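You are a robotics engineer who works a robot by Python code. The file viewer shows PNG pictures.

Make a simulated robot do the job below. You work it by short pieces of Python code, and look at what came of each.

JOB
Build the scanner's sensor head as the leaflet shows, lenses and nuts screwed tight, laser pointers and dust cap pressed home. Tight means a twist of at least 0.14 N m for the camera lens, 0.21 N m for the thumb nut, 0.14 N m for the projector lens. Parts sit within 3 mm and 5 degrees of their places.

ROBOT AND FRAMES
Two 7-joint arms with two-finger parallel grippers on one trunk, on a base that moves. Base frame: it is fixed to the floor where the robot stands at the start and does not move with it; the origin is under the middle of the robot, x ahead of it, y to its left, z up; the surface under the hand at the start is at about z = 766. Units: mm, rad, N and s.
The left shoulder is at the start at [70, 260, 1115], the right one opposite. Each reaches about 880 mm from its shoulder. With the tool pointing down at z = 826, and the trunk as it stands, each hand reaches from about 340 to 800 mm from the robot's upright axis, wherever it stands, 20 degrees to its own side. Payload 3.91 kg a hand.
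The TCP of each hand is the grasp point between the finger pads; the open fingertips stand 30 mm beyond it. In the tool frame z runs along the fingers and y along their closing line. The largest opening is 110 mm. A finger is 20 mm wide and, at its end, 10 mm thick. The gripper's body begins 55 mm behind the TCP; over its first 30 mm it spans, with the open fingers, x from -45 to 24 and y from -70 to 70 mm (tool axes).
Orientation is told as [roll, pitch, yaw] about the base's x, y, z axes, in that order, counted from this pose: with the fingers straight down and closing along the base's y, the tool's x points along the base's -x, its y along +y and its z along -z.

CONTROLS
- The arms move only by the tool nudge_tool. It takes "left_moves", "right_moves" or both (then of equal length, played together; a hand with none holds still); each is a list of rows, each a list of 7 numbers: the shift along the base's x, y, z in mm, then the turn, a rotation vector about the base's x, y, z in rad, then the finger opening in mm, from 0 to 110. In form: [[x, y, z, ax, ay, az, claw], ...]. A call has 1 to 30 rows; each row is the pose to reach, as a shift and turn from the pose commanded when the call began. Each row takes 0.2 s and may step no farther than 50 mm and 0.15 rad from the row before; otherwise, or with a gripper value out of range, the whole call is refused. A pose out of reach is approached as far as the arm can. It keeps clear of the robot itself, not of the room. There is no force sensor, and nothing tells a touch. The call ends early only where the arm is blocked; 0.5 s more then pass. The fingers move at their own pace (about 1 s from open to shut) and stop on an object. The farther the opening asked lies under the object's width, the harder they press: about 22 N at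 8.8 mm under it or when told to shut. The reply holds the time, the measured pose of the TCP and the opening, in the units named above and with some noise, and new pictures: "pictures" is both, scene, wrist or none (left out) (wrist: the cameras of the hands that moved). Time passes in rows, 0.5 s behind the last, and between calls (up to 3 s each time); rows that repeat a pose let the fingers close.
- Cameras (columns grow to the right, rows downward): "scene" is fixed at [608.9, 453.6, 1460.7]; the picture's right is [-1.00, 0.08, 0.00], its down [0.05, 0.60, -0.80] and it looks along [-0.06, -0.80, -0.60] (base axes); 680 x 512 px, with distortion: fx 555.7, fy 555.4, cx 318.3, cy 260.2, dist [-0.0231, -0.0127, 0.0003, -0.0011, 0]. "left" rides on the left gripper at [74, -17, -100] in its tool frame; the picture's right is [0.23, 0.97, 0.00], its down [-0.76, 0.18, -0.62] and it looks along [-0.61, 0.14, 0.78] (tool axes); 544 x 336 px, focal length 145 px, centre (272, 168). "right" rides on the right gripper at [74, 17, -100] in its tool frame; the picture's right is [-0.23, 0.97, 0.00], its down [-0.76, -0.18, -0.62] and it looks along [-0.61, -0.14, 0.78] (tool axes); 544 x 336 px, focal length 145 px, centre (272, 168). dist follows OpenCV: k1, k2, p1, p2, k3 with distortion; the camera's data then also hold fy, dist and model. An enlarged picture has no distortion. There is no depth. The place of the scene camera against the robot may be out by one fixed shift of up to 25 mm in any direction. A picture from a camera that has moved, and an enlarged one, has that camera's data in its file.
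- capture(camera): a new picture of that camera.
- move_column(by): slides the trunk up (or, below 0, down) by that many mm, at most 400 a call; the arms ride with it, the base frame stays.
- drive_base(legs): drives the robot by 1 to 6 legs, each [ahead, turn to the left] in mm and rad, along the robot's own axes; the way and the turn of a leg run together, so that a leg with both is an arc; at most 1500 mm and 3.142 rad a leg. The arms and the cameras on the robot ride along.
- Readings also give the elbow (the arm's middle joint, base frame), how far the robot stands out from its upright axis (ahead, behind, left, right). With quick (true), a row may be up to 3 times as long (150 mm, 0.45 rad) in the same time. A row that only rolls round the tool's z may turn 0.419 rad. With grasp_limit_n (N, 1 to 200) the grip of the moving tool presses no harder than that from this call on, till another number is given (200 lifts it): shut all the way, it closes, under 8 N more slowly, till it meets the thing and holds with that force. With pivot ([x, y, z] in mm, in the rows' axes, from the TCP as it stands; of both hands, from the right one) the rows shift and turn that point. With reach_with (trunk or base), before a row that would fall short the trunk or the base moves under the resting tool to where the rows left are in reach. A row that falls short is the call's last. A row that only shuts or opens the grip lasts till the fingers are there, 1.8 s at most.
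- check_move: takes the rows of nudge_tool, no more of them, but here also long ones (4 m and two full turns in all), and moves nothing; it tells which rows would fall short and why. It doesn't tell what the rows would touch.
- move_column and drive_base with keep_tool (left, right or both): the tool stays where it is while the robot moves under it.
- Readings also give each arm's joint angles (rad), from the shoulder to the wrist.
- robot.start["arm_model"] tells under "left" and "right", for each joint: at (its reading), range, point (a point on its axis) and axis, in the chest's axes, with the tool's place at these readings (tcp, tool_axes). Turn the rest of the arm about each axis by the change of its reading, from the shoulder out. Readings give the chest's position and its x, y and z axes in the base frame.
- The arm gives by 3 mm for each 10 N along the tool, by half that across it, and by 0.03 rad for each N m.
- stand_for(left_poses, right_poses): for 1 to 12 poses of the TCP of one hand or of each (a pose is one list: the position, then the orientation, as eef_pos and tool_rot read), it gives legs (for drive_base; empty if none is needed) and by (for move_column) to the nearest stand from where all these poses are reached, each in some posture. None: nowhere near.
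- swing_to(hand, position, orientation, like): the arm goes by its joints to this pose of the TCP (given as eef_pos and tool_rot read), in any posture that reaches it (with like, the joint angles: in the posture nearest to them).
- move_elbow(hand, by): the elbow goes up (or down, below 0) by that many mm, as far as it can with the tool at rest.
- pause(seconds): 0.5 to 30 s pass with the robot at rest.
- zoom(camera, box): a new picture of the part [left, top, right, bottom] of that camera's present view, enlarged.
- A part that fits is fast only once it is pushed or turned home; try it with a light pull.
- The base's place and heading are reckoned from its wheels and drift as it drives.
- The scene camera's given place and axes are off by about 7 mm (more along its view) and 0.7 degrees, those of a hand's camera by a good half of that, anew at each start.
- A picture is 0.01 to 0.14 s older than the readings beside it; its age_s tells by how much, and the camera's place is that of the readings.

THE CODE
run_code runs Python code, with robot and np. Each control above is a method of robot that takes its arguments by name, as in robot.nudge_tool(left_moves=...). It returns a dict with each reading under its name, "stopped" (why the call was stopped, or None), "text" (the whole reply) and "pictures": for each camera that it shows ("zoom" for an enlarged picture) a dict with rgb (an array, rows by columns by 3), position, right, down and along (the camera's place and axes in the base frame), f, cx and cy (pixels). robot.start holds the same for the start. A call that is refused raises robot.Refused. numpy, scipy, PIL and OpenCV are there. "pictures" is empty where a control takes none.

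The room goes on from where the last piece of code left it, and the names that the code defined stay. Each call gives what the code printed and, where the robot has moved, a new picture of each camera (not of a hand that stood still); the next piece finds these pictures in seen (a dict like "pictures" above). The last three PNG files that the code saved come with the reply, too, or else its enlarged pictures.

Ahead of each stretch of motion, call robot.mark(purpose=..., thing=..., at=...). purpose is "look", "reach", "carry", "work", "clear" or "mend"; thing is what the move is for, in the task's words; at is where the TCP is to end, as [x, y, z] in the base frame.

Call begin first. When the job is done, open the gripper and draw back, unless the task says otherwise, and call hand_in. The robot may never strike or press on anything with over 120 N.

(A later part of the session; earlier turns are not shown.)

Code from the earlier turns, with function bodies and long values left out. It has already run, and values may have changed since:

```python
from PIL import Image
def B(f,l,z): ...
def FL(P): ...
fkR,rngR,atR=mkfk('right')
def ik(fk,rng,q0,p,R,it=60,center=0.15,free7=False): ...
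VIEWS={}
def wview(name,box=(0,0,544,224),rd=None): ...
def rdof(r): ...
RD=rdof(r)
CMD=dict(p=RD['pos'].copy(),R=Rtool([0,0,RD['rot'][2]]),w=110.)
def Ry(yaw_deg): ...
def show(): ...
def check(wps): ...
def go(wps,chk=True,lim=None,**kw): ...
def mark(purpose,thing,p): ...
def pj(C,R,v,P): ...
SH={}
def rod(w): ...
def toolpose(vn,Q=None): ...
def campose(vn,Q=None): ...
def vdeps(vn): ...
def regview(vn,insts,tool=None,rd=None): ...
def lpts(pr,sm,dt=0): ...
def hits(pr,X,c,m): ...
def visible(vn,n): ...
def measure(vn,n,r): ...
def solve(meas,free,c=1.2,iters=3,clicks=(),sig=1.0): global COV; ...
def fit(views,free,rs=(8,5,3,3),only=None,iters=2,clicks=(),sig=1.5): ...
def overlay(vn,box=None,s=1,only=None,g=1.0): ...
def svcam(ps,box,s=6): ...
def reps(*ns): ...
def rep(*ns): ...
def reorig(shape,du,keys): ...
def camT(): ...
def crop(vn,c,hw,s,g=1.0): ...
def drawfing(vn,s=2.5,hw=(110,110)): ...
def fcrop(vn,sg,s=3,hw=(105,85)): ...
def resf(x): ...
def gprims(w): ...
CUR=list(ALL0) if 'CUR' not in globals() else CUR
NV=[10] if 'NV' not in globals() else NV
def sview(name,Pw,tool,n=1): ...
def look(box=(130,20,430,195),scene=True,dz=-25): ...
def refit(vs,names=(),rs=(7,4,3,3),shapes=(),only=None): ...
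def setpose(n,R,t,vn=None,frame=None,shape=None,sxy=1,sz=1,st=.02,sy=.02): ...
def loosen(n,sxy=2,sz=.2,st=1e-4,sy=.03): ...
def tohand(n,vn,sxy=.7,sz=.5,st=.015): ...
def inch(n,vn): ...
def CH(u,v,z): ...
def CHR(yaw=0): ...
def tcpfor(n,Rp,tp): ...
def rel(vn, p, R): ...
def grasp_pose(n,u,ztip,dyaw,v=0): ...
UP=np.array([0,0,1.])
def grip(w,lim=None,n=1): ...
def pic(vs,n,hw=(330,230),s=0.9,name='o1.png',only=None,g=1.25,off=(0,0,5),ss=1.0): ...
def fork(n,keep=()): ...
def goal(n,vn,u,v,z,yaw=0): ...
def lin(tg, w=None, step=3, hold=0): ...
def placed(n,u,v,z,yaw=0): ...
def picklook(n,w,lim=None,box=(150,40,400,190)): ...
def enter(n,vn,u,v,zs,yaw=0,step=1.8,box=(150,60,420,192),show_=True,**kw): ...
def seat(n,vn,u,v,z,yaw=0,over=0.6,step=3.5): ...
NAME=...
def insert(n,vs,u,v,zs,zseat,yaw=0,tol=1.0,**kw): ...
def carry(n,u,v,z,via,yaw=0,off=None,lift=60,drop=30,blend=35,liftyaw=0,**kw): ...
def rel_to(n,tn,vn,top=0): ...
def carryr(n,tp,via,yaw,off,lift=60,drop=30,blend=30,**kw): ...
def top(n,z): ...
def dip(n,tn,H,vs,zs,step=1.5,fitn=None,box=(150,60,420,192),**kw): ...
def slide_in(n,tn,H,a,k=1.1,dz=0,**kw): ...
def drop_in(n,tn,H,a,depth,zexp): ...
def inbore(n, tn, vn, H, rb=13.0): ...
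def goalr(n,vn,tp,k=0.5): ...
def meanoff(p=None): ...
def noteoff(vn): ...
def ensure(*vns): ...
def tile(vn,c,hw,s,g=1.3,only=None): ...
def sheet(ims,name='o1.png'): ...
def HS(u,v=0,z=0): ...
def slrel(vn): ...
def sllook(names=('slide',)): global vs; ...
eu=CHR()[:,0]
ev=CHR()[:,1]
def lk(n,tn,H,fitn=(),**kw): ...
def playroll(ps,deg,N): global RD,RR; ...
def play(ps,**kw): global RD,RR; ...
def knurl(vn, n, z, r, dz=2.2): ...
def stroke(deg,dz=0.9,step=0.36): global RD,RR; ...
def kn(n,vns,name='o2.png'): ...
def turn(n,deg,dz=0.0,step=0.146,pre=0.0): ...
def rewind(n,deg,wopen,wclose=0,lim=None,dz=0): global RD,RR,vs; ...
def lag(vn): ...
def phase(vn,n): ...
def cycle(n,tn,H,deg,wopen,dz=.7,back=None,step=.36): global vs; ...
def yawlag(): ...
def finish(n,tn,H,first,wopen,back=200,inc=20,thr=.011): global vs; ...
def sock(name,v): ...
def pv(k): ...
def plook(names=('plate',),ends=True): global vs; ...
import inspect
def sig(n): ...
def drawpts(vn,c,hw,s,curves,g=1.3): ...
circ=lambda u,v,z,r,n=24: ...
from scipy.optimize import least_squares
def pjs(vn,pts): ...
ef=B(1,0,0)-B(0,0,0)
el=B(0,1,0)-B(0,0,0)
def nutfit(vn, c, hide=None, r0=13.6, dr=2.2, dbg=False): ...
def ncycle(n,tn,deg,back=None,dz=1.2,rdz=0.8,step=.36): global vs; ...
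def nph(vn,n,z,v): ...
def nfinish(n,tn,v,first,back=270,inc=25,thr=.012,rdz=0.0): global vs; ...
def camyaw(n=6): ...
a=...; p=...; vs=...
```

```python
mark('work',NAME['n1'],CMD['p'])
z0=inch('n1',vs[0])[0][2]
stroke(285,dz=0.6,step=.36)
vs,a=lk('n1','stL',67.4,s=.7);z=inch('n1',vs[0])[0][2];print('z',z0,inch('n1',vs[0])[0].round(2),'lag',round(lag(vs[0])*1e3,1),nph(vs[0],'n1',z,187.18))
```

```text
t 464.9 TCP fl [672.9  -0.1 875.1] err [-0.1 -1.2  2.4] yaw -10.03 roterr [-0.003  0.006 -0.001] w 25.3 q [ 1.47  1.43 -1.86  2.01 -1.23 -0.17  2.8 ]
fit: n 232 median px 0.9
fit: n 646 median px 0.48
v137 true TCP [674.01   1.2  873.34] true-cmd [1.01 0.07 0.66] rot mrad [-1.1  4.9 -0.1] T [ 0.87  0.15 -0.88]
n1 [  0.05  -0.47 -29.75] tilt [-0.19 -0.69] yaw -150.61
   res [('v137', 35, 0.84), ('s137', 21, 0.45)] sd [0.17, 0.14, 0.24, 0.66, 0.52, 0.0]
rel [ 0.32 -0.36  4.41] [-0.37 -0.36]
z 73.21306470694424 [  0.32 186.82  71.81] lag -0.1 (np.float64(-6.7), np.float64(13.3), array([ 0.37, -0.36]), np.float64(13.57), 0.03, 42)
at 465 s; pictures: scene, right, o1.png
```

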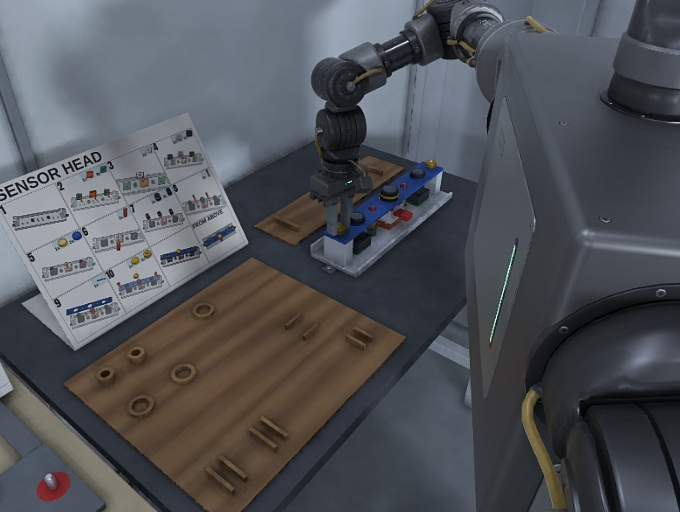

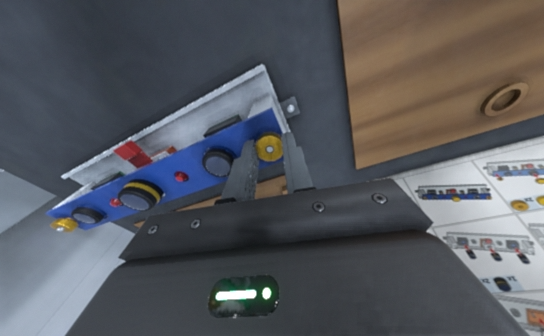

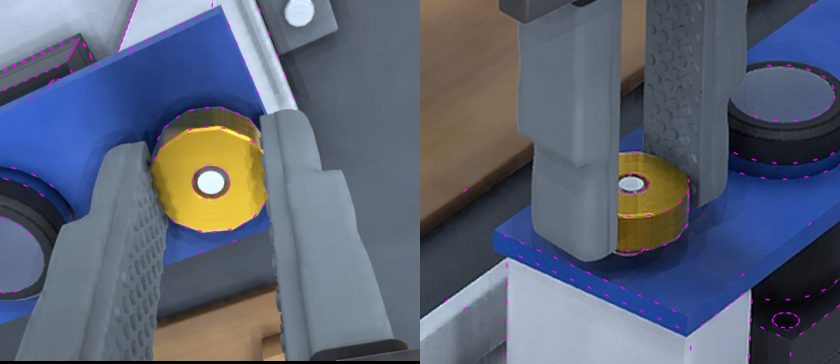

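```python
mark('work',NAME['n1'],CMD['p']-UP*4)
for k in range(3):
    tips=CMD['p'][2]+0.2-28.5-771.8;zb=inch('n1',vs[0])[0][2]
    rdz=float(np.clip(max(zb+0.3,68.6)-tips,-1.5,1.5))
    ncycle('n1','stL',315,rdz=rdz,dz=1.3);z=inch('n1',vs[0])[0][2]
    print('   drop',round(zb-z,2),nph(vs[0],'n1',z,187.18))
    if k==0: wview('vcap1',(0,0,544,224),RD)
    if zb-z<0.6 or lag(vs[0])>.009 or RD['w']>26.2: print('halt');break
```

```text
t 465.7 TCP fl [673.4   2.5 872.9] err [0.4 1.3 0.2] yaw -10.03 roterr [-0.003  0.006 -0.001] w 37.5 q [ 1.47  1.43 -1.86  2.01 -1.23 -0.17  2.81]
t 469.9 TCP fl [671.7   0.9 872.7] err [-1.7  0.5  0.5] yaw -55.06 roterr [-0.003  0.004 -0.001] w 25.3 q [ 1.57  1.43 -1.98  2.01 -1.2  -0.17 -2.69]
fit: n 87 median px 1.32
fit: n 509 median px 0.5
v138 true TCP [673.26   0.76 873.25] true-cmd [-0.11  0.33  1.04] rot mrad [-2.6  3.7 -2.8] T [ 0.83 -0.63  0.43]
n1 [  1.17   0.57 -30.16] tilt [ 0.37 -0.62] yaw -105.51
   res [('v138', 31, 1.64), ('s138', 29, 0.24)] sd [0.22, 0.13, 0.33, 0.43, 0.38, 0.0]
t 473.6 TCP fl [672.4   1.6 870.7] err [-0.9  1.1 -0.2] yaw -10.09 roterr [-0.003  0.002 -0.002] w 25.3 q [ 1.54  1.43 -1.94  2.01 -1.21 -0.18  2.81]
fit: n 222 median px 0.58
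fit: n 639 median px 0.43
v139 true TCP [673.62   1.2  871.34] true-cmd [0.26 0.77 0.43] rot mrad [-1.9  1.4 -0.6] T [ 0.42 -0.53  0.19]
n1 [  0.33  -0.31 -28.83] tilt [ 0.29 -0.72] yaw -105.51
   res [('v139', 35, 1.08), ('s139', 21, 0.35)] sd [0.17, 0.12, 0.27, 0.42, 0.38, 0.0]
rel [ 0.35 -0.29  1.73] [ 0.05 -0.69]
>> z 71.3 -> [  0.35 186.89  70.73] lag mrad -0.6 -1.5 w 25.3 25.3 tips 71.04
   drop 1.08 (np.float64(7.1), np.float64(27.0), array([ 0.7 , -0.54]), np.float64(13.3), 0.047, 42)
t 474.3 TCP fl [673.6   1.3 871.5] err [0.2 0.8 0.6] yaw -10.09 roterr [-0.003  0.002 -0.002] w 37.3 q [ 1.54  1.43 -1.94  2.01 -1.21 -0.17  2.81]
t 478.6 TCP fl [671.9   0.9 870.8] err [-1.4  0.5 -0.1] yaw -55.06 roterr [-0.004  0.001 -0.001] w 25.3 q [ 1.55  1.43 -1.96  2.02 -1.2  -0.18 -2.69]
fit: n 102 median px 0.96
fit: n 525 median px 0.46
v140 true TCP [673.65   1.76 870.33] true-cmd [ 0.28  1.34 -0.58] rot mrad [-3.4 -0.3 -0.5] T [ 0.85 -0.11 -0.42]
n1 [  0.61  -0.11 -27.71] tilt [ 0.66 -0.39] yaw -60.52
   res [('v140', 34, 0.93), ('s140', 29, 0.37)] sd [0.19, 0.12, 0.29, 0.41, 0.36, 0.0]
t 482.2 TCP fl [672.    0.4 868.1] err [-1.4  0.  -1.5] yaw -10.2 roterr [ 0.002  0.004 -0.004] w 25.3 q [ 1.48  1.43 -1.88  2.01 -1.21 -0.18  2.8 ]
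fit: n 220 median px 0.65
fit: n 637 median px 0.47
v141 true TCP [673.23   1.19 869.41] true-cmd [-0.14  0.77 -0.2 ] rot mrad [ 1.6  4.5 -3.8] T [ 0.3  -0.06  0.89]
n1 [  0.6   -0.14 -27.64] tilt [ 0.61 -0.28] yaw -60.52
   res [('v141', 34, 0.84), ('s141', 19, 0.87)] sd [0.2, 0.13, 0.31, 0.42, 0.38, 0.0]
rel [ 0.17 -0.08  0.98] [ 0.63 -0.14]
>> z 70.84 -> [  0.17 187.1   69.98] lag mrad -3.8 -3.5 w 25.3 25.3 tips 69.11
   drop 0.74 (np.float64(-6.7), np.float64(13.1), array([ 0.3 , -0.37]), np.float64(13.46), 0.034, 42)
t 483.6 TCP fl [673.3   1.3 868.3] err [-0.1  0.8 -1.3] yaw -10.32 roterr [ 0.002  0.005 -0.006] w 37.3 q [ 1.47  1.43 -1.88  2.01 -1.21 -0.18  2.8 ]
t 488.1 TCP fl [673.3   1.3 868.9] err [ 0.1  0.5 -1.5] yaw -54.78 roterr [0.    0.    0.004] w 25.1 q [ 1.56  1.43 -1.98  2.01 -1.19 -0.18 -2.7 ]
fit: n 102 median px 0.76
fit: n 529 median px 0.39
v142 true TCP [674.32   0.77 869.43] true-cmd [ 1.12  0.06 -0.96] rot mrad [-1.8 -0.4  2.6] T [ 0.44  0.09 -0.01]
n1 [ -0.89  -0.36 -27.66] tilt [0.52 0.18] yaw -15.93
   res [('v142', 35, 0.79), ('s142', 28, 0.45)] sd [0.2, 0.11, 0.29, 0.41, 0.36, 0.0]
t 491.7 TCP fl [673.6   1.2 870.2] err [0.4 0.5 1.1] yaw -10.32 roterr [ 0.001 -0.002 -0.006] w 25.1 q [ 1.52  1.43 -1.94  2.01 -1.19 -0.18  2.81]
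fit: n 223 median px 0.75
fit: n 628 median px 0.5
v143 true TCP [674.22   1.01 868.81] true-cmd [ 1.02  0.3  -0.27] rot mrad [ 0.8 -2.5 -5.2] T [ 0.25  0.14 -0.06]
n1 [ -0.47  -0.43 -28.34] tilt [0.49 0.33] yaw -15.93
   res [('v143', 34, 0.86), ('s143', 22, 0.58)] sd [0.18, 0.12, 0.29, 0.42, 0.38, 0.0]
rel [ 0.25 -0.37 -0.31] [0.59 0.09]
>> z 69.99 -> [  0.25 186.81  68.69] lag mrad -5.2 -5.5 w 25.1 25.1 tips 68.51
   drop 1.3 (np.float64(6.7), np.float64(26.4), array([ 0.59, -0.45]), np.float64(13.37), 0.041, 42)
at 492 s; pictures: scene, right, o1.png
```

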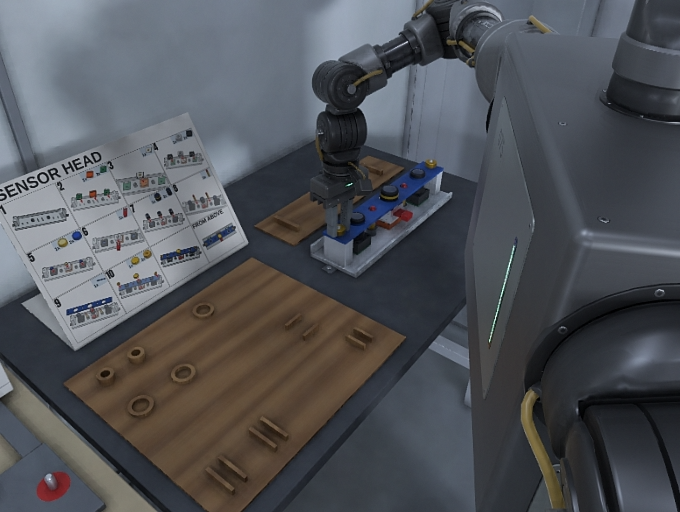

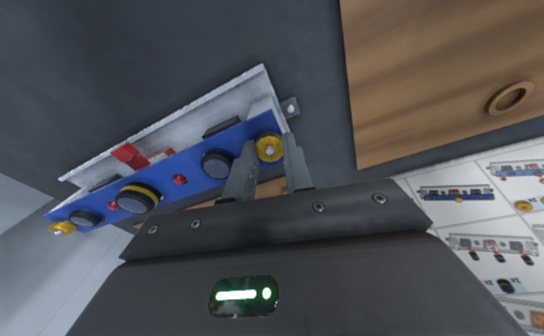

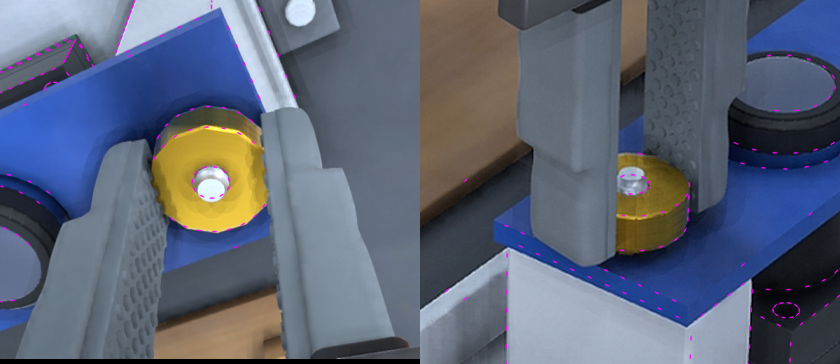

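```python
mark('work',NAME['n1'],CMD['p']-UP)
rewind('n1',315,37,12,dz=0.3);k0=vs[0];w0=RD['w'];z0=inch('n1',k0)[0][2]
stroke(230,dz=1.0,step=.33);tot=230
while yawlag()<.012 and RD['w']<w0+1.0 and RD['q'][6]+np.deg2rad(18)<2.97:
    turn('n1',18,0,step=.11);tot+=18
vs,a=lk('n1','stL',67.5,s=.7);z=inch('n1',vs[0])[0][2]
print('>> turned',tot,'z',round(z0,2),inch('n1',vs[0])[0].round(2),'lag',round(lag(vs[0])*1e3,1),'w',w0,RD['w'])
print(nph(k0,'n1',z0,187.18),nph(vs[0],'n1',z,187.18))
```

```text
t 492.5 TCP fl [673.5   1.8 869.9] err [0.3 1.  0.8] yaw -10.32 roterr [ 0.001 -0.002 -0.006] w 37.6 q [ 1.52  1.43 -1.94  2.01 -1.19 -0.18  2.81]
t 496.7 TCP fl [672.8  -0.  868.3] err [-0.4 -0.7 -0.8] yaw -55.18 roterr [-0.004  0.001 -0.003] w 25.1 q [ 1.57  1.42 -1.99  2.01 -1.19 -0.18 -2.69]
fit: n 93 median px 1.7
fit: n 515 median px 0.47
v144 true TCP [674.26   0.66 868.03] true-cmd [ 1.05 -0.06 -1.06] rot mrad [-3.7  0.5 -5.1] T [ 1.26 -0.26 -0.15]
n1 [ -0.48  -0.29 -27.82] tilt [0.5  0.42] yaw 28.95
   res [('v144', 32, 1.04), ('s144', 30, 0.51)] sd [0.19, 0.12, 0.29, 0.41, 0.37, 0.0]
t 499.9 TCP fl [672.1   1.8 867.6] err [-1.1  1.1 -0.5] yaw 75.46 roterr [ 0.002 -0.001  0.008] w 25.1 q [ 1.54  1.43 -1.96  2.01 -1.18 -0.18  1.31]
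t 500.9 TCP fl [672.8   2.6 866.6] err [-0.6  1.9 -1.5] yaw 57.69 roterr [0.    0.002 0.012] w 25.2 q [ 1.52  1.43 -1.93  2.   -1.19 -0.18  1.62]
fit: n 179 median px 0.83
fit: n 583 median px 0.44
v145 true TCP [673.77   2.16 867.7 ] true-cmd [ 0.39  1.43 -0.39] rot mrad [-0.2  2.  11.5] T [-0.56 -0.55  1.16]
n1 [ -0.98  -0.38 -27.86] tilt [0.4  0.42] yaw 28.95
   res [('v145', 33, 0.82), ('s145', 11, 0.71)] sd [0.14, 0.11, 0.23, 0.43, 0.38, 0.0]
rel [0.01 0.07 0.55] [-0.14  0.68]
>> turned 248 z 68.43 [  0.01 187.25  68.05] lag 11.5 w 25.1 25.2
(np.float64(-7.2), np.float64(27.5), array([ 0.12, -0.34]), np.float64(13.56), 0.038, 42) (np.float64(-5.4), np.float64(22.2), array([0.12, 0.12]), np.float64(13.58), 0.026, 41)
at 501 s; pictures: scene, right, o1.png
```

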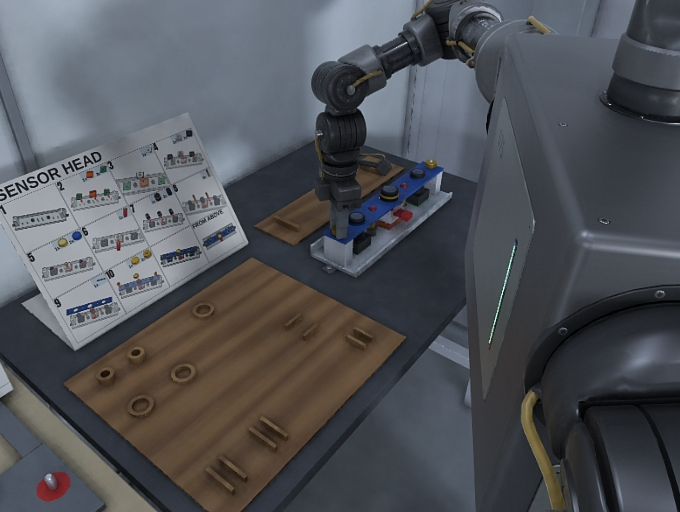

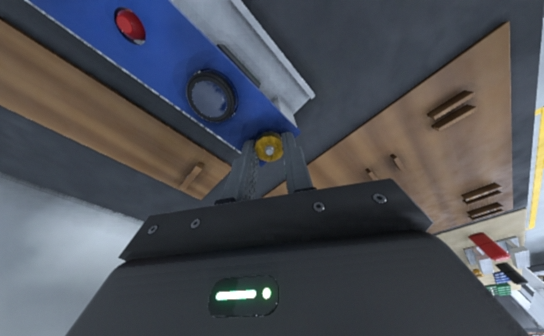

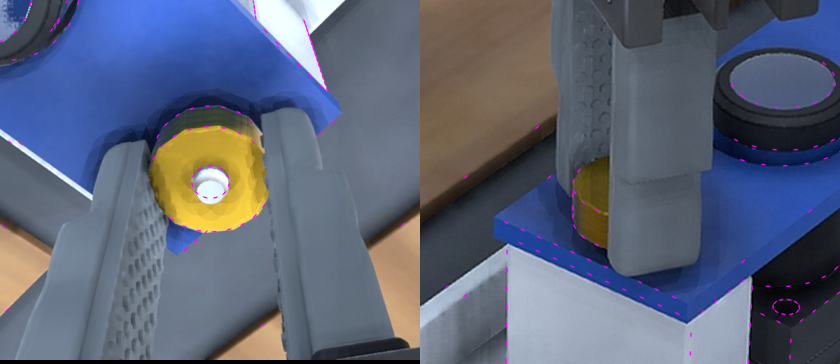

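```python
mark('work',NAME['n1'],CMD['p'])
turn('n1',12,0,step=.075)
vs,a=lk('n1','stL',67.5,s=.7);z=inch('n1',vs[0])[0][2]
print('lag',round(lag(vs[0])*1e3,1),'w',RD['w'],nph(vs[0],'n1',67.8,187.18))
```

```text
t 501.8 TCP fl [673.    2.3 866.7] err [-0.6  1.7 -1.4] yaw 45.32 roterr [-0.002  0.002  0.006] w 26.6 q [ 1.5   1.43 -1.92  2.01 -1.2  -0.18  1.84]
fit: n 188 median px 0.82
fit: n 594 median px 0.44
v146 true TCP [674.06   1.94 867.9 ] true-cmd [ 0.47  1.27 -0.18] rot mrad [-1.7  2.3  4.9] T [-0.    0.07  0.77]
n1 [ -0.89  -0.14 -27.87] tilt [0.33 0.48] yaw 28.95
   res [('v146', 39, 0.8), ('s146', 11, 0.26)] sd [0.13, 0.1, 0.23, 0.41, 0.38, 0.0]
rel [-0.04  0.09  0.75] [-0.2   0.71]
lag 4.9 w 26.6 (np.float64(4.6), np.float64(19.9), array([0.39, 0.18]), np.float64(13.62), 0.02, 41)
at 502 s; pictures: scene, right, o1.png
```

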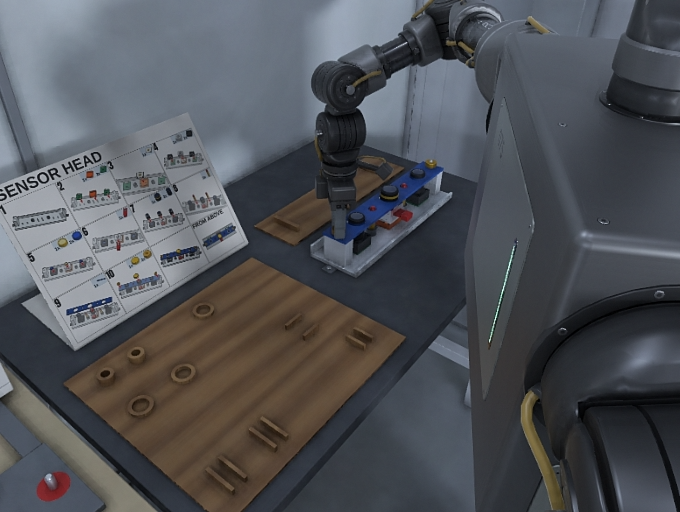

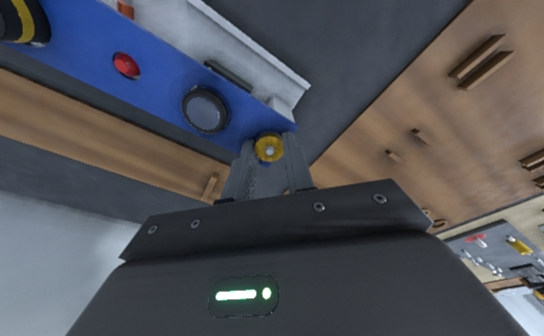

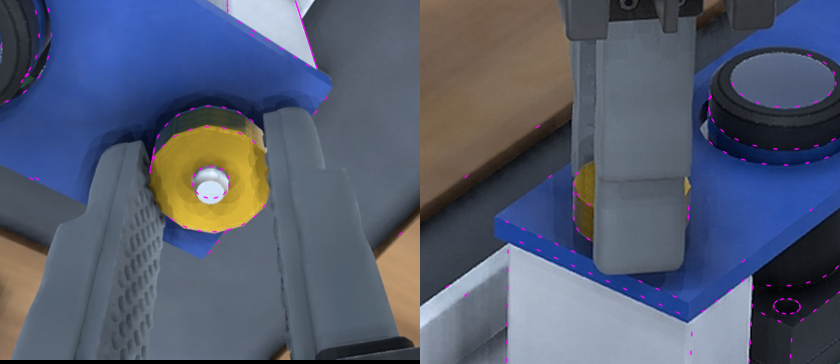

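```python
y0=camyaw(1);l0=yawlag()
mark('clear',NAME['n1'],CMD['p'])
grip(46)
y1=camyaw(1);print('spring back mrad',(y0[0]-y1[0])*1e3,'lag',l0*1e3,yawlag()*1e3)
placed('n1',0,187.18,67.7);vs=look(box=(150,40,420,192),dz=-35);refit(vs,['n1']);print(nph(vs[0],'n1',67.7,187.18),'vision spring back',(lag('v146')-lag(vs[0]))*1e3)
pic(vs,'n1',hw=(300,240),s=.7)
print(RR['text'])
```

```text
t 502.6 TCP fl [673.9   2.2 869.2] err [0.4 1.5 1.1] yaw 44.8 roterr [-0.003  0.003 -0.003] w 45.5 q [ 1.5   1.43 -1.92  2.   -1.2  -0.18  1.84]
spring back mrad 8.199592729571492 lag 5.546703320021171 -3.4532879155502454
fit: n 183 median px 0.91
fit: n 610 median px 0.47
v147 true TCP [674.46   1.78 868.54] true-cmd [0.88 1.11 0.46] rot mrad [-1.5  1.4 -4. ] T [-0.33 -0.95  0.11]
n1 [  0.11 187.32  67.95] tilt [ 0.01 -0.01] yaw 0.0
   res [('v147', 52, 0.98), ('s147', 8, 0.19)] sd [0.11, 0.08, 0.19, 0.22, 0.22, 0.0]
(np.float64(5.1), np.float64(19.9), array([0.3 , 0.17]), np.float64(13.71), 0.021, 41) vision spring back 8.85732650802136
t: 502.6
left_eef_pos: [648.9, 411.3, 658.4]
left_tool_rot: [0.005, -0.003, -0.862]
left_width: 110.1
left_joint angles: [-0.274, -0.127, 0.436, 1.908, 0.134, -1.602, -1.19]
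left_elbow: [345.8, 337.2, 866.7]
right_eef_pos: [486.3, -466.6, 869.2]
right_tool_rot: [0.0, 0.004, 0.014]
right_width: 45.5
right_joint angles: [1.504, 1.428, -1.915, 2.005, -1.201, -0.178, 1.845]
right_elbow: [276.4, -523.5, 1223.0]
right joints allow a turn about the tool's z of: [1.047, -4.712]
trunk travel left (down, up): [-749.0, 191.0]
robot x, y, heading: [295.9, 121.4, -0.265]
stands out: [401.0, 284.0, 434.0, 701.0]
chest position: [293.3, 122.8, 1238.4]
chest axes: [[0.9665, -0.2565, 0.0], [0.2565, 0.9665, 0.0001], [0.0, -0.0001, 1.0]]
at 503 s; pictures: scene, right, o1.png
```

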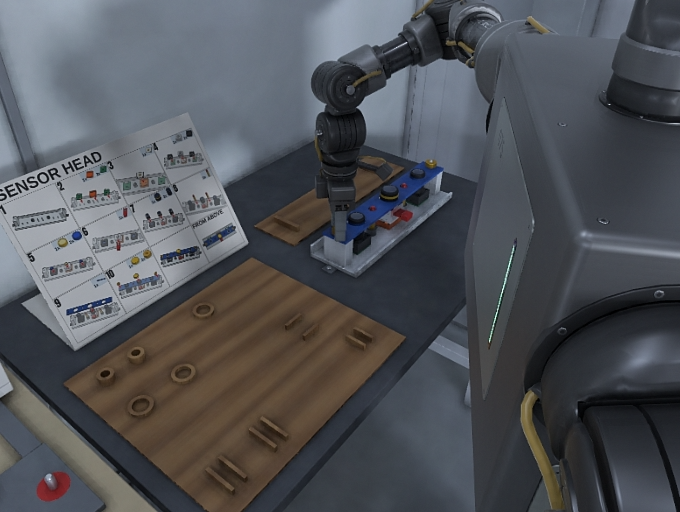

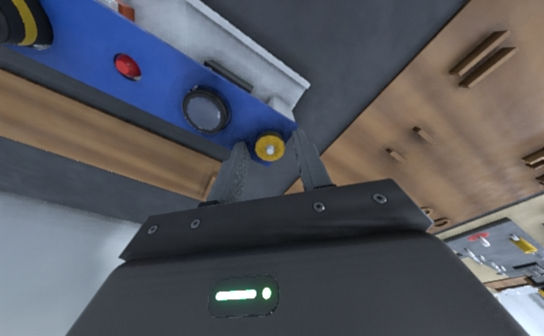

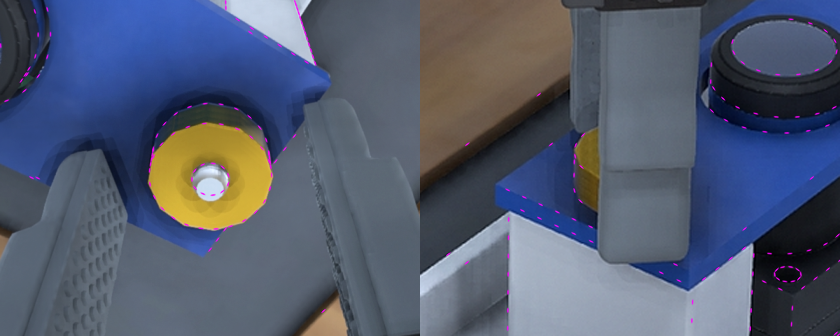

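```python
AM=robot.start['arm_model']['right'];print(AM)
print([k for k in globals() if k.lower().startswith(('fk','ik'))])
l=robot.capture(camera='left')['pictures']['left'];Image.fromarray(l['rgb']).resize((1088,672),Image.LANCZOS).save('o1.png')
print(FL(np.array([648.9,411.3,658.4])),FL(np.array([345.8,337.2,866.7])))
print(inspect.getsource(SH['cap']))
print([vn for vn in VIEWS if any(i.split('#')[0]=='cap' for i in VIEWS[vn].get('insts',[]))][:10])
```

```text
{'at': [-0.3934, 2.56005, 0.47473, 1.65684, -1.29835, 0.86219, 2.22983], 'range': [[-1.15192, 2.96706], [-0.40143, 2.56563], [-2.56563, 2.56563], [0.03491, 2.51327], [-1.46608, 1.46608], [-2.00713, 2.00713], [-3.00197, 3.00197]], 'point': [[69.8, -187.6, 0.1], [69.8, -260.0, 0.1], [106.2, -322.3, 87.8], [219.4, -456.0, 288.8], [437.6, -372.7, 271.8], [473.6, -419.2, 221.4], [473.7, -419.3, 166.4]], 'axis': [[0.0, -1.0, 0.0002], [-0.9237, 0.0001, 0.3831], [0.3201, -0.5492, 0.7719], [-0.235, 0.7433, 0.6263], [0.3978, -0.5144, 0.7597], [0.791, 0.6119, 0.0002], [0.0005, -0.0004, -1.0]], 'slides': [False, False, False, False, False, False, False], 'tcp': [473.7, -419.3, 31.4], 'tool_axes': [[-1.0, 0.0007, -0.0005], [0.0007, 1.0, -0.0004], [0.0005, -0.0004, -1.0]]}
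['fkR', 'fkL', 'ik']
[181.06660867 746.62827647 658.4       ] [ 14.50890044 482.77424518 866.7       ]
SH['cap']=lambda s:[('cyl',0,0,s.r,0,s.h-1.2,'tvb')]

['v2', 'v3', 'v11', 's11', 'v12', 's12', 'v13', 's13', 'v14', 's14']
at 503 s; pictures: o1.png
```

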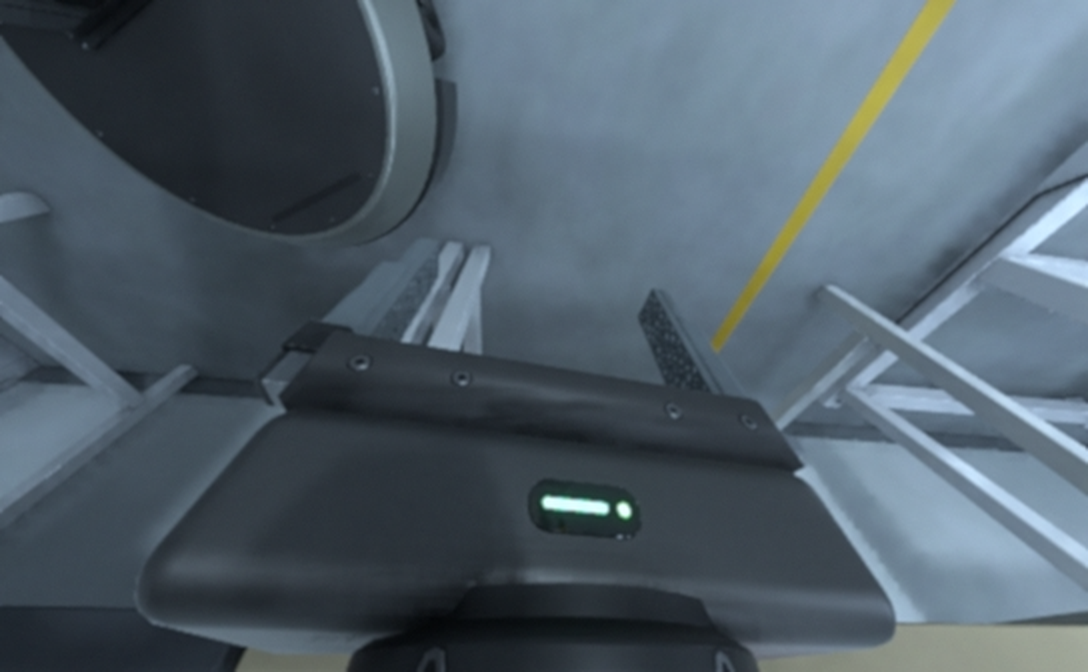

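```python
def boxlines(vn,R,p,x,y,z,n=12):
    c=[p+R@np.array([a,b,d]) for a in x for b in y for d in z];out=[]
    for i in range(8):
        for j in range(i+1,8):
            if bin(i^j).count('1')==1: out+=[c[i]+(c[j]-c[i])*t for t in np.linspace(0,1,n)]
    return out
ims=[]
for vn,sn in [('v112','sm112'),('v131','s131'),('v136','s136')]:
    Rt,pt=toolpose(vn)
    try: ims.append(drawpts(sn,pt+UP*60,(210,230),1.0,[(boxlines(sn,Rt,pt,(-45,24),(-70,70),(-85,-55),25),'red')],g=1.8))
    except Exception as e: print(e)
sheet(ims,'o1.png')
sview('sb',RD['pos']+UP*80,vs[0]);Rt,pt=toolpose(vs[0])
sheet([drawpts('sb',pt+UP*80,(330,250),1.5,[(boxlines('sb',Rt,pt,(-45,24),(-70,70),(-85,-55),25),'red')],g=2.0)],'o2.png')
```

```text
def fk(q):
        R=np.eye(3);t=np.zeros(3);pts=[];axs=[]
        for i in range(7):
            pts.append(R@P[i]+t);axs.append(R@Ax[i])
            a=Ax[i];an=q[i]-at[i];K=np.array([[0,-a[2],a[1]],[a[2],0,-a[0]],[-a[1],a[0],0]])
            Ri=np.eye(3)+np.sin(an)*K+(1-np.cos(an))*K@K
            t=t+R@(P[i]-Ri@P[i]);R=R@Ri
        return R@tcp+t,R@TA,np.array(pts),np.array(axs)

at 503 s; pictures: o1.png, o2.png
```

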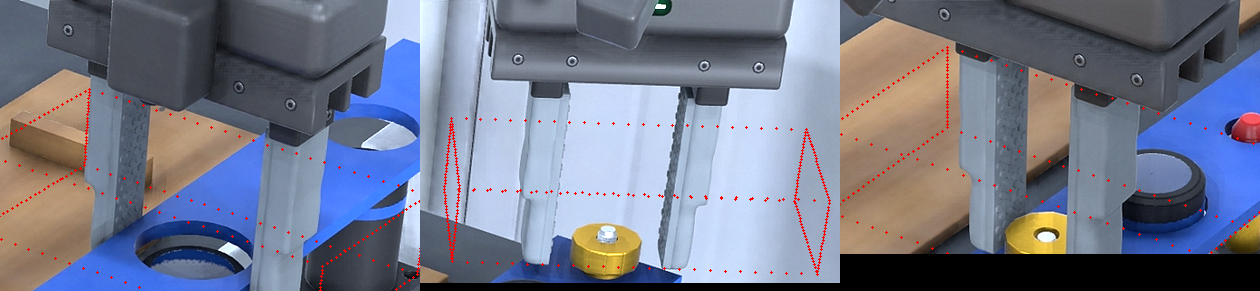

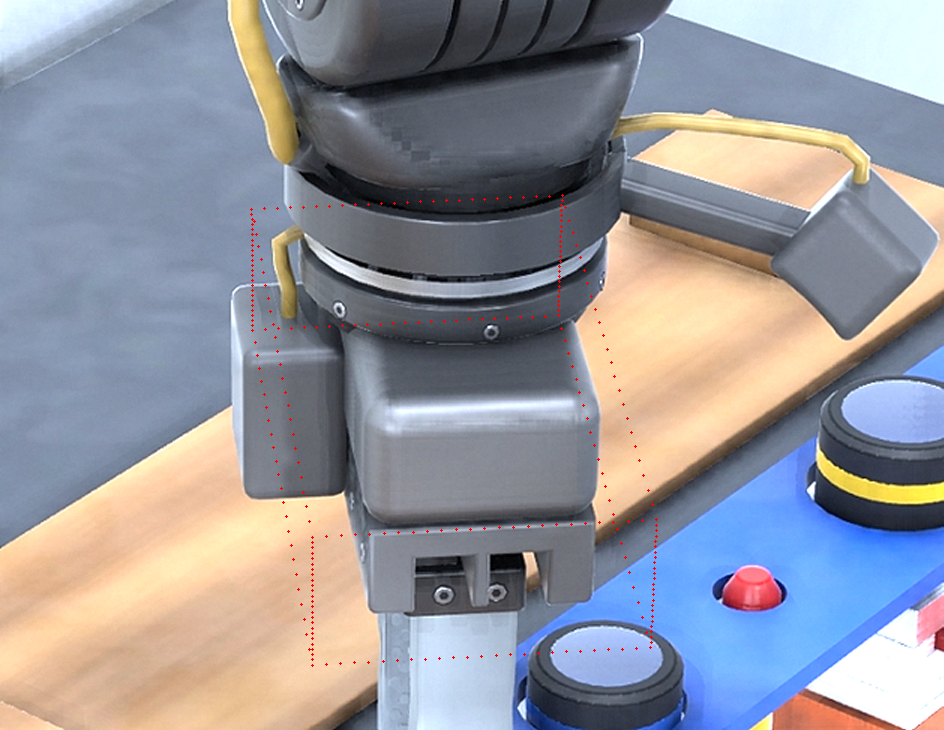

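```python
def Rt_(az,tilt):
    # camera on the robot side, fingers leaning outward along the azimuth az
    d=np.cos(np.deg2rad(az))*ef+np.sin(np.deg2rad(az))*el;ax=np.cross(d,UP)
    return rod(ax*np.deg2rad(tilt))@Ry(az),d
R_,d_=Rt_(20,35);print('tool z',R_[:,2]@ef,R_[:,2]@el,R_[2,2],'tool x',R_[:,0]@ef,R_[2,0],'y z',R_[2,1])
CP=np.array([293.3,122.8,1238.4]);CA=np.array([[0.9665,-0.2565,0.0],[0.2565,0.9665,0.0001],[0.0,-0.0001,1.0]]).T
rng=np.array(AM['range']);q0=RD['q']
t,Rc,pts,axs=fkR(q0);print(CP+CA@t,RD['pos'],CP+CA@pts[3])
def capgrasp(az,tilt,c=(1026.2,7.3),zt=763.0,gap=2.0,back=3.0):
    R,d=Rt_(az,tilt);corner=B(c[0],c[1],zt+gap)-d*back
    # lower (near) corner of the finger tip: tool (x=+10, z=28.5)
    return corner-R@np.array([10,0,28.5]),R,d
for tilt in (28,32,36):
  for az in (15,20):
    p,R,d=capgrasp(az,tilt)
    for drop in (120,150,180,220):
        C=CP-UP*drop;q,e,pts=ik(fkR,rng,q0,CA.T@(p-C),CA.T@R,it=120,center=.05)
        print(tilt,az,drop,'err',round(e,1),q.round(2),'elbow',FL(C+CA@pts[3]).round(0),'wrist',FL(C+CA@pts[5]).round(0))
Image.new('RGB',(8,8)).save('o1.png')
```

```text
tool z 0.5389855446957563 0.19617469496901108 -0.819152044288992 tool x -0.7697511313200573 -0.5735764363510462 y z -6.89252652240929e-17
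[ 485.51332265 -466.63328429  867.815199  ] [ 486.3 -466.6  869.2] [ 278.05142044 -525.35709382 1222.5552535 ]
28 15 120 err 0.0 [ 1.37  0.94 -1.53  0.61 -0.91  0.06  1.52] elbow [ 666.  -33. 1069.] wrist [933. -18. 963.]
28 15 150 err 0.0 [ 1.43  0.96 -1.53  0.66 -0.97  0.04  1.53] elbow [ 665.  -41. 1056.] wrist [933. -18. 963.]
28 15 180 err 0.0 [ 1.5   0.98 -1.55  0.69 -1.03  0.03  1.54] elbow [ 664.  -45. 1043.] wrist [933. -18. 963.]
28 15 220 err 0.0 [ 1.61  0.98 -1.59  0.7  -1.1   0.03  1.54] elbow [ 664.  -46. 1026.] wrist [933. -18. 963.]
28 20 120 err 0.0 [ 1.38  0.92 -1.57  0.56 -0.91  0.15  1.43] elbow [ 668.  -27. 1070.] wrist [935. -26. 963.]
28 20 150 err 0.0 [ 1.44  0.95 -1.57  0.61 -0.97  0.12  1.43] elbow [ 667.  -36. 1058.] wrist [935. -26. 963.]
28 20 180 err 0.0 [ 1.52  0.97 -1.59  0.64 -1.02  0.11  1.44] elbow [ 666.  -41. 1045.] wrist [935. -26. 963.]
28 20 220 err 0.0 [ 1.62  0.97 -1.63  0.65 -1.1   0.11  1.44] elbow [ 666.  -42. 1028.] wrist [935. -26. 963.]
32 15 120 err 0.0 [ 1.31  1.02 -1.46  0.79 -0.83 -0.01  1.57] elbow [ 652.  -63. 1063.] wrist [920. -21. 956.]
32 15 150 err 0.0 [ 1.37  1.05 -1.47  0.83 -0.89 -0.03  1.58] elbow [ 651.  -70. 1049.] wrist [920. -21. 956.]
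32 15 180 err 0.0 [ 1.45  1.06 -1.49  0.85 -0.96 -0.04  1.59] elbow [ 650.  -74. 1035.] wrist [920. -21. 956.]
32 15 220 err 0.0 [ 1.55  1.07 -1.52  0.86 -1.04 -0.05  1.59] elbow [ 650.  -76. 1017.] wrist [920. -21. 956.]
32 20 120 err 0.0 [ 1.32  1.01 -1.49  0.74 -0.83  0.07  1.47] elbow [ 653.  -61. 1064.] wrist [923. -30. 956.]
32 20 150 err 0.0 [ 1.38  1.04 -1.49  0.78 -0.89  0.05  1.48] elbow [ 652.  -68. 1051.] wrist [923. -30. 956.]
32 20 180 err 0.0 [ 1.46  1.06 -1.51  0.81 -0.95  0.03  1.49] elbow [ 652.  -72. 1037.] wrist [923. -30. 956.]
32 20 220 err 0.0 [ 1.56  1.06 -1.54  0.82 -1.03  0.03  1.49] elbow [ 651.  -74. 1018.] wrist [923. -30. 956.]
36 15 120 err 0.0 [ 1.25  1.08 -1.43  0.91 -0.74 -0.06  1.6 ] elbow [ 640.  -85. 1058.] wrist [907. -25. 948.]
36 15 150 err 0.0 [ 1.32  1.11 -1.44  0.95 -0.8  -0.08  1.61] elbow [ 639.  -92. 1044.] wrist [907. -25. 948.]
36 15 180 err 0.0 [ 1.39  1.12 -1.45  0.98 -0.87 -0.09  1.62] elbow [ 638.  -96. 1028.] wrist [907. -25. 948.]
36 15 220 err 0.0 [ 1.5   1.13 -1.47  0.99 -0.96 -0.1   1.63] elbow [ 638.  -98. 1008.] wrist [907. -25. 948.]
36 20 120 err 0.0 [ 1.26  1.08 -1.45  0.87 -0.73  0.03  1.51] elbow [ 641.  -84. 1059.] wrist [910. -35. 948.]
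36 20 150 err 0.0 [ 1.33  1.1  -1.45  0.91 -0.8   0.01  1.52] elbow [ 639.  -91. 1045.] wrist [910. -35. 948.]
36 20 180 err 0.0 [ 1.4   1.12 -1.46  0.94 -0.86 -0.01  1.53] elbow [ 638.  -95. 1029.] wrist [910. -35. 948.]
36 20 220 err 0.0 [ 1.51  1.13 -1.48  0.95 -0.95 -0.02  1.53] elbow [ 638.  -97. 1009.] wrist [910. -35. 948.]
at 503 s; pictures: o1.png
```

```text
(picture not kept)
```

```python
TL=26
pg,Rg,dg=capgrasp(20,TL)
Rp_,dp=Rt_(-20,TL);pp_=CH(0,0,85.5+3+2)-dp*3-Rp_@np.array([10,0,28.5])
path=[(CMD['p']+UP*45,CMD['R'],0),(B(850,-55,880),Rg,0),(B(850,-55,880),Rg,150),(pg-dg*25+UP*35,Rg,150),(pg,Rg,150),(pg-dg*25+UP*35,Rg,150),(B(860,-85,905),Rt_(0,TL)[0],150),(pp_+UP*25,Rp_,150),(pp_,Rp_,150),(pp_-UP*18,Rp_,150)]
q=q0.copy()
for p,R,drop in path:
    C=CP-UP*drop;q,e,pts=ik(fkR,rng,q,CA.T@(p-C),CA.T@R,it=60,center=.02)
    print(FL(p).round(0),drop,'err',round(e,1),q.round(2),'elbow',FL(C+CA@pts[3]).round(0),'j5',FL(C+CA@pts[4]).round(0),'wrist',FL(C+CA@pts[5]).round(0))
print(check([(p,R,60) for p,R,_ in path[:2]]))
Image.new('RGB',(8,8)).save('o1.png')
```

```text
[674.   1. 913.] 0 err 0.0 [ 1.56  1.47 -1.8   2.07 -1.36 -0.11  1.88] elbow [ 555. -194. 1231.] j5 [ 681.   -3. 1180.] wrist [ 674.    1. 1103.]
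[850. -55. 880.] 0 err 0.0 [ 1.34  1.47 -1.77  1.55 -0.7  -0.12  1.78] elbow [ 552. -195. 1217.] j5 [ 745. -103. 1121.] wrist [ 772.  -83. 1051.]
[850. -55. 880.] 150 err 0.0 [ 1.62  1.53 -1.5   1.63 -1.25 -0.1   1.81] elbow [ 537. -208. 1093.] j5 [ 744. -102. 1121.] wrist [ 772.  -83. 1051.]
[997.  -3. 830.] 150 err 0.0 [ 1.53  1.05 -1.59  0.8  -1.07  0.05  1.5 ] elbow [ 653.  -70. 1080.] j5 [ 885.  -39. 1070.] wrist [ 918.  -32. 1001.]
[1020.    5.  795.] 150 err 0.0 [ 1.47  0.89 -1.64  0.49 -1.    0.19  1.4 ] elbow [ 675.  -13. 1061.] j5 [ 908.  -20. 1035.] wrist [942. -23. 966.]
[997.  -3. 830.] 150 err 0.0 [ 1.51  1.05 -1.52  0.79 -1.1   0.03  1.47] elbow [ 653.  -69. 1077.] j5 [ 886.  -42. 1070.] wrist [ 918.  -32. 1001.]
[860. -85. 905.] 150 err 0.0 [ 1.6   1.5  -1.37  1.57 -1.41 -0.24  2.11] elbow [ 547. -200. 1096.] j5 [ 752. -101. 1148.] wrist [ 777.  -85. 1076.]
[ 670. -184.  917.] 150 err 0.0 [ 1.15  2.06 -1.11  2.16 -1.29 -0.18  2.58] elbow [ 364. -270. 1165.] j5 [ 567. -154. 1162.] wrist [ 592. -155. 1088.]
[ 670. -184.  892.] 150 err 0.0 [ 1.05  2.08 -1.18  2.16 -1.13 -0.22  2.57] elbow [ 366. -266. 1178.] j5 [ 570. -157. 1137.] wrist [ 592. -155. 1063.]
[ 670. -184.  874.] 150 err 0.0 [ 1.    2.07 -1.23  2.16 -1.04 -0.26  2.56] elbow [ 371. -265. 1181.] j5 [ 571. -160. 1120.] wrist [ 592. -155. 1045.]
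True
at 503 s; pictures: scene, o1.png
```

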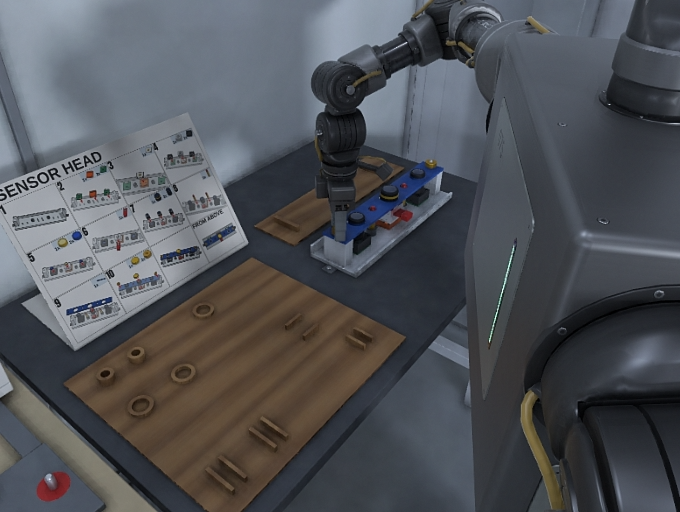

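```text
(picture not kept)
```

```python
mark('reach',NAME['cap'],pg)
go([(CMD['p']+UP*45,CMD['R'],48),(B(865,-52,870),Rg,66)],blend=25,vmax=48,wmax=.146)
RR=robot.move_column(by=-150,keep_tool='right');RD=rdof(RR);print(RR['stopped']);print(RR['text']);show()
NV[0]+=1;vn='v%d'%NV[0];wview(vn,(120,40,420,225),RD);regview(vn,CUR);VIEWS[vn]['cmd']=dict(CMD);vs=[vn]
Image.fromarray(overlay(vn,None,1,g=1.4)).save('o1.png')
```

```text
t 506.1 TCP fl [865.2 -51.4 869.7] err [ 0.2  0.6 -0.3] yaw 19.94 roterr [-0.003 -0.001 -0.003] w 65.7 q [ 1.46  1.41 -1.94  1.48 -0.65 -0.09  1.8 ]
None
t: 509.1
left_eef_pos: [647.9, 410.2, 509.9]
left_tool_rot: [0.005, -0.003, -0.862]
left_width: 110.1
left_joint angles: [-0.274, -0.127, 0.433, 1.908, 0.138, -1.602, -1.19]
left_elbow: [345.8, 341.7, 722.4]
right_eef_pos: [587.0, -638.0, 869.6]
right_tool_rot: [-0.002, -0.454, -0.42]
right_width: 65.7
right_joint angles: [1.792, 1.491, -1.738, 1.573, -1.183, -0.091, 1.798]
right_elbow: [257.8, -523.5, 1098.8]
trunk travel left (down, up): [-599.0, 341.0]
robot x, y, heading: [295.9, 121.4, -0.265]
stands out: [508.0, 284.0, 434.0, 714.0]
chest position: [292.4, 121.9, 1089.1]
chest axes: [[0.9666, -0.2564, -0.0001], [0.2564, 0.9666, 0.0002], [0.0, -0.0002, 1.0]]
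t 509.1 TCP fl [865.4 -51.2 869.6] err [ 0.4  0.8 -0.4] yaw 19.94 roterr [-0.002 -0.001 -0.002] w 65.7 q [ 1.79  1.49 -1.74  1.57 -1.18 -0.09  1.8 ]
at 509 s; pictures: scene, right, left, o1.png
```

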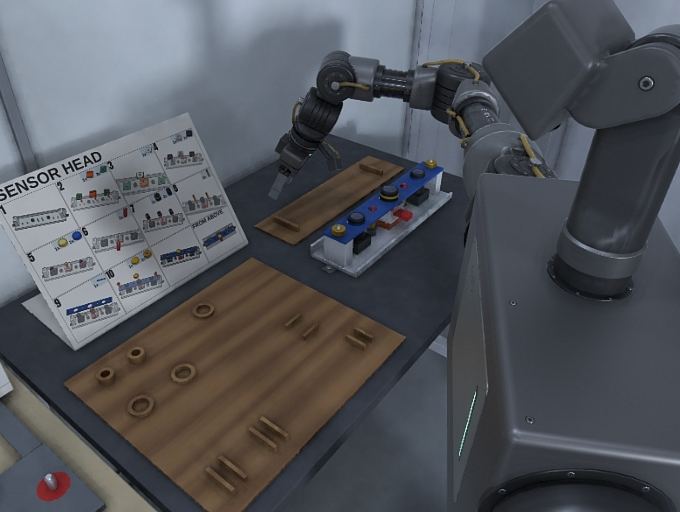

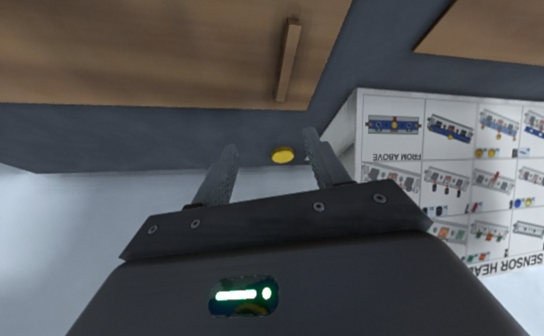

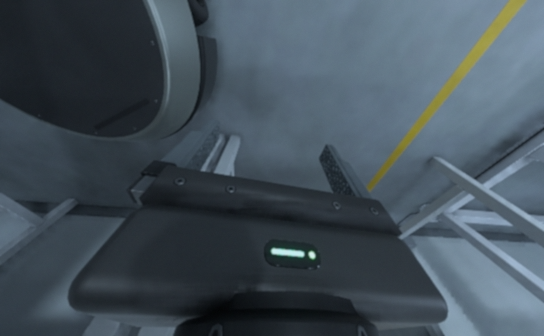

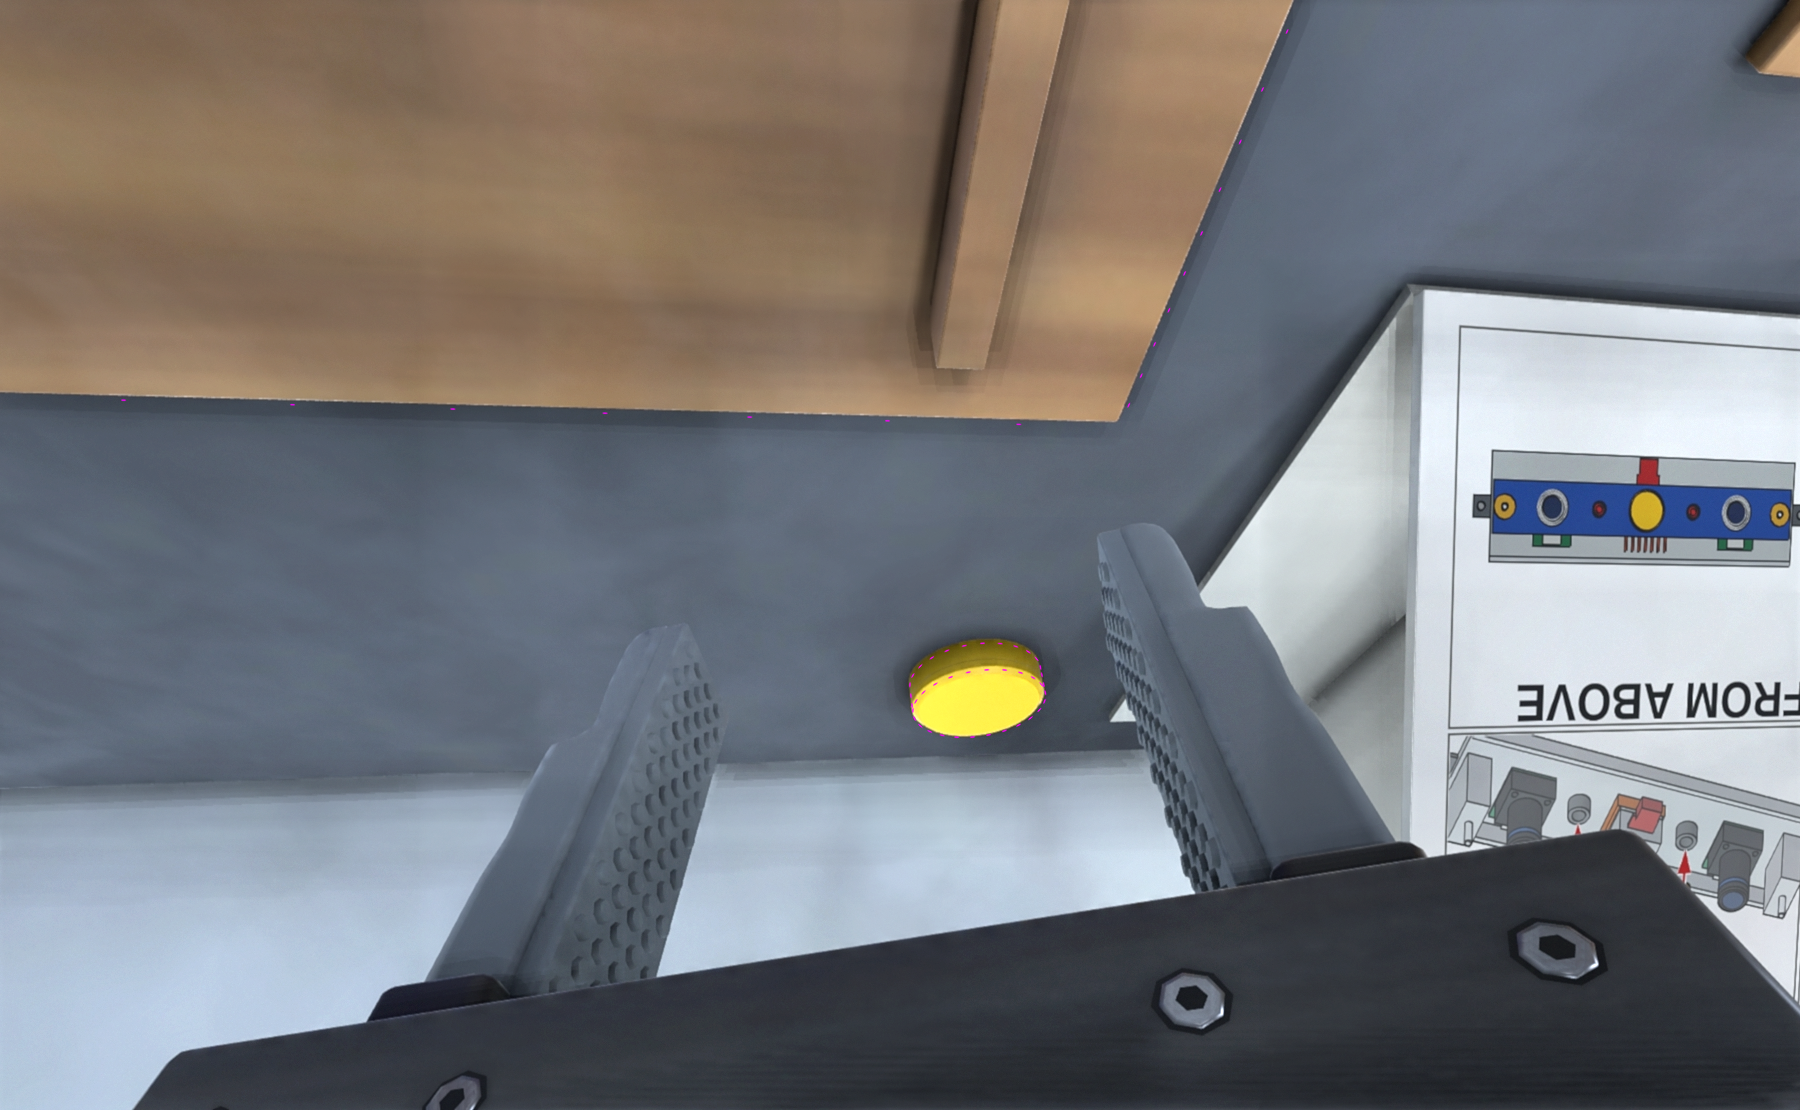

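```python
ensure(vn);refit(vs,[])
C_,Rc_=campose(vn);v=VIEWS[vn]
def backp(vn,u,z):
    C_,Rc_=campose(vn);v=VIEWS[vn]
    f=lambda x:pj(C_,Rc_,v,B(x[0],x[1],z))-np.array(u)
    return least_squares(f,[950,20]).x
print('leaflet feet',backp(vn,(1410,288),762.5),backp(vn,(1110,721),762.5),'wall',backp(vn,(900,758),762.5))
pre=pg-dg*14+UP*20
wps=[(pg-dg*55+UP*42,Rg,66),(pre,Rg,66)]
print(check(wps+[(pg,Rg,66)]))
mark('reach',NAME['cap'],pg)
go(wps,blend=25,vmax=40)
NV[0]+=1;vn='v%d'%NV[0];wview(vn,(150,60,420,200),RD);regview(vn,CUR);VIEWS[vn]['cmd']=dict(CMD);vs=[vn]+vs
refit(vs,['cap']);rep('cap')
Image.fromarray(overlay(vn,None,.8,g=1.4)).save('o1.png')
```

```text
fit: n 57 median px 0.3
fit: n 57 median px 0.25
v148 true TCP [866.88 -50.58 870.83] true-cmd [1.88 1.42 0.83] rot mrad [-0.8 -1.7 -3. ] T [ 0.63 -0.01  0.91]
leaflet feet [868.15634098  73.43916491] [1062.37702719   73.1494462 ] wall [1091.34473198  -11.84232189]
True
t 511.3 TCP fl [1008.1    1.8  815.5] err [1.2 1.5 0.5] yaw 19.88 roterr [ 0.    -0.001 -0.002] w 65.7 q [ 1.57  1.   -1.79  0.75 -0.96  0.17  1.58]
Traceback (most recent call last):
  File "code154", line 14, in <module>
    refit(vs,['cap']);rep('cap')
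    ~~~~~^^^^^^^^^^^^
ValueError: need at least one array to concatenate
at 511 s; pictures: scene, right, 2830_zoom.png, 2831_zoom.png, 2832_zoom.png
```

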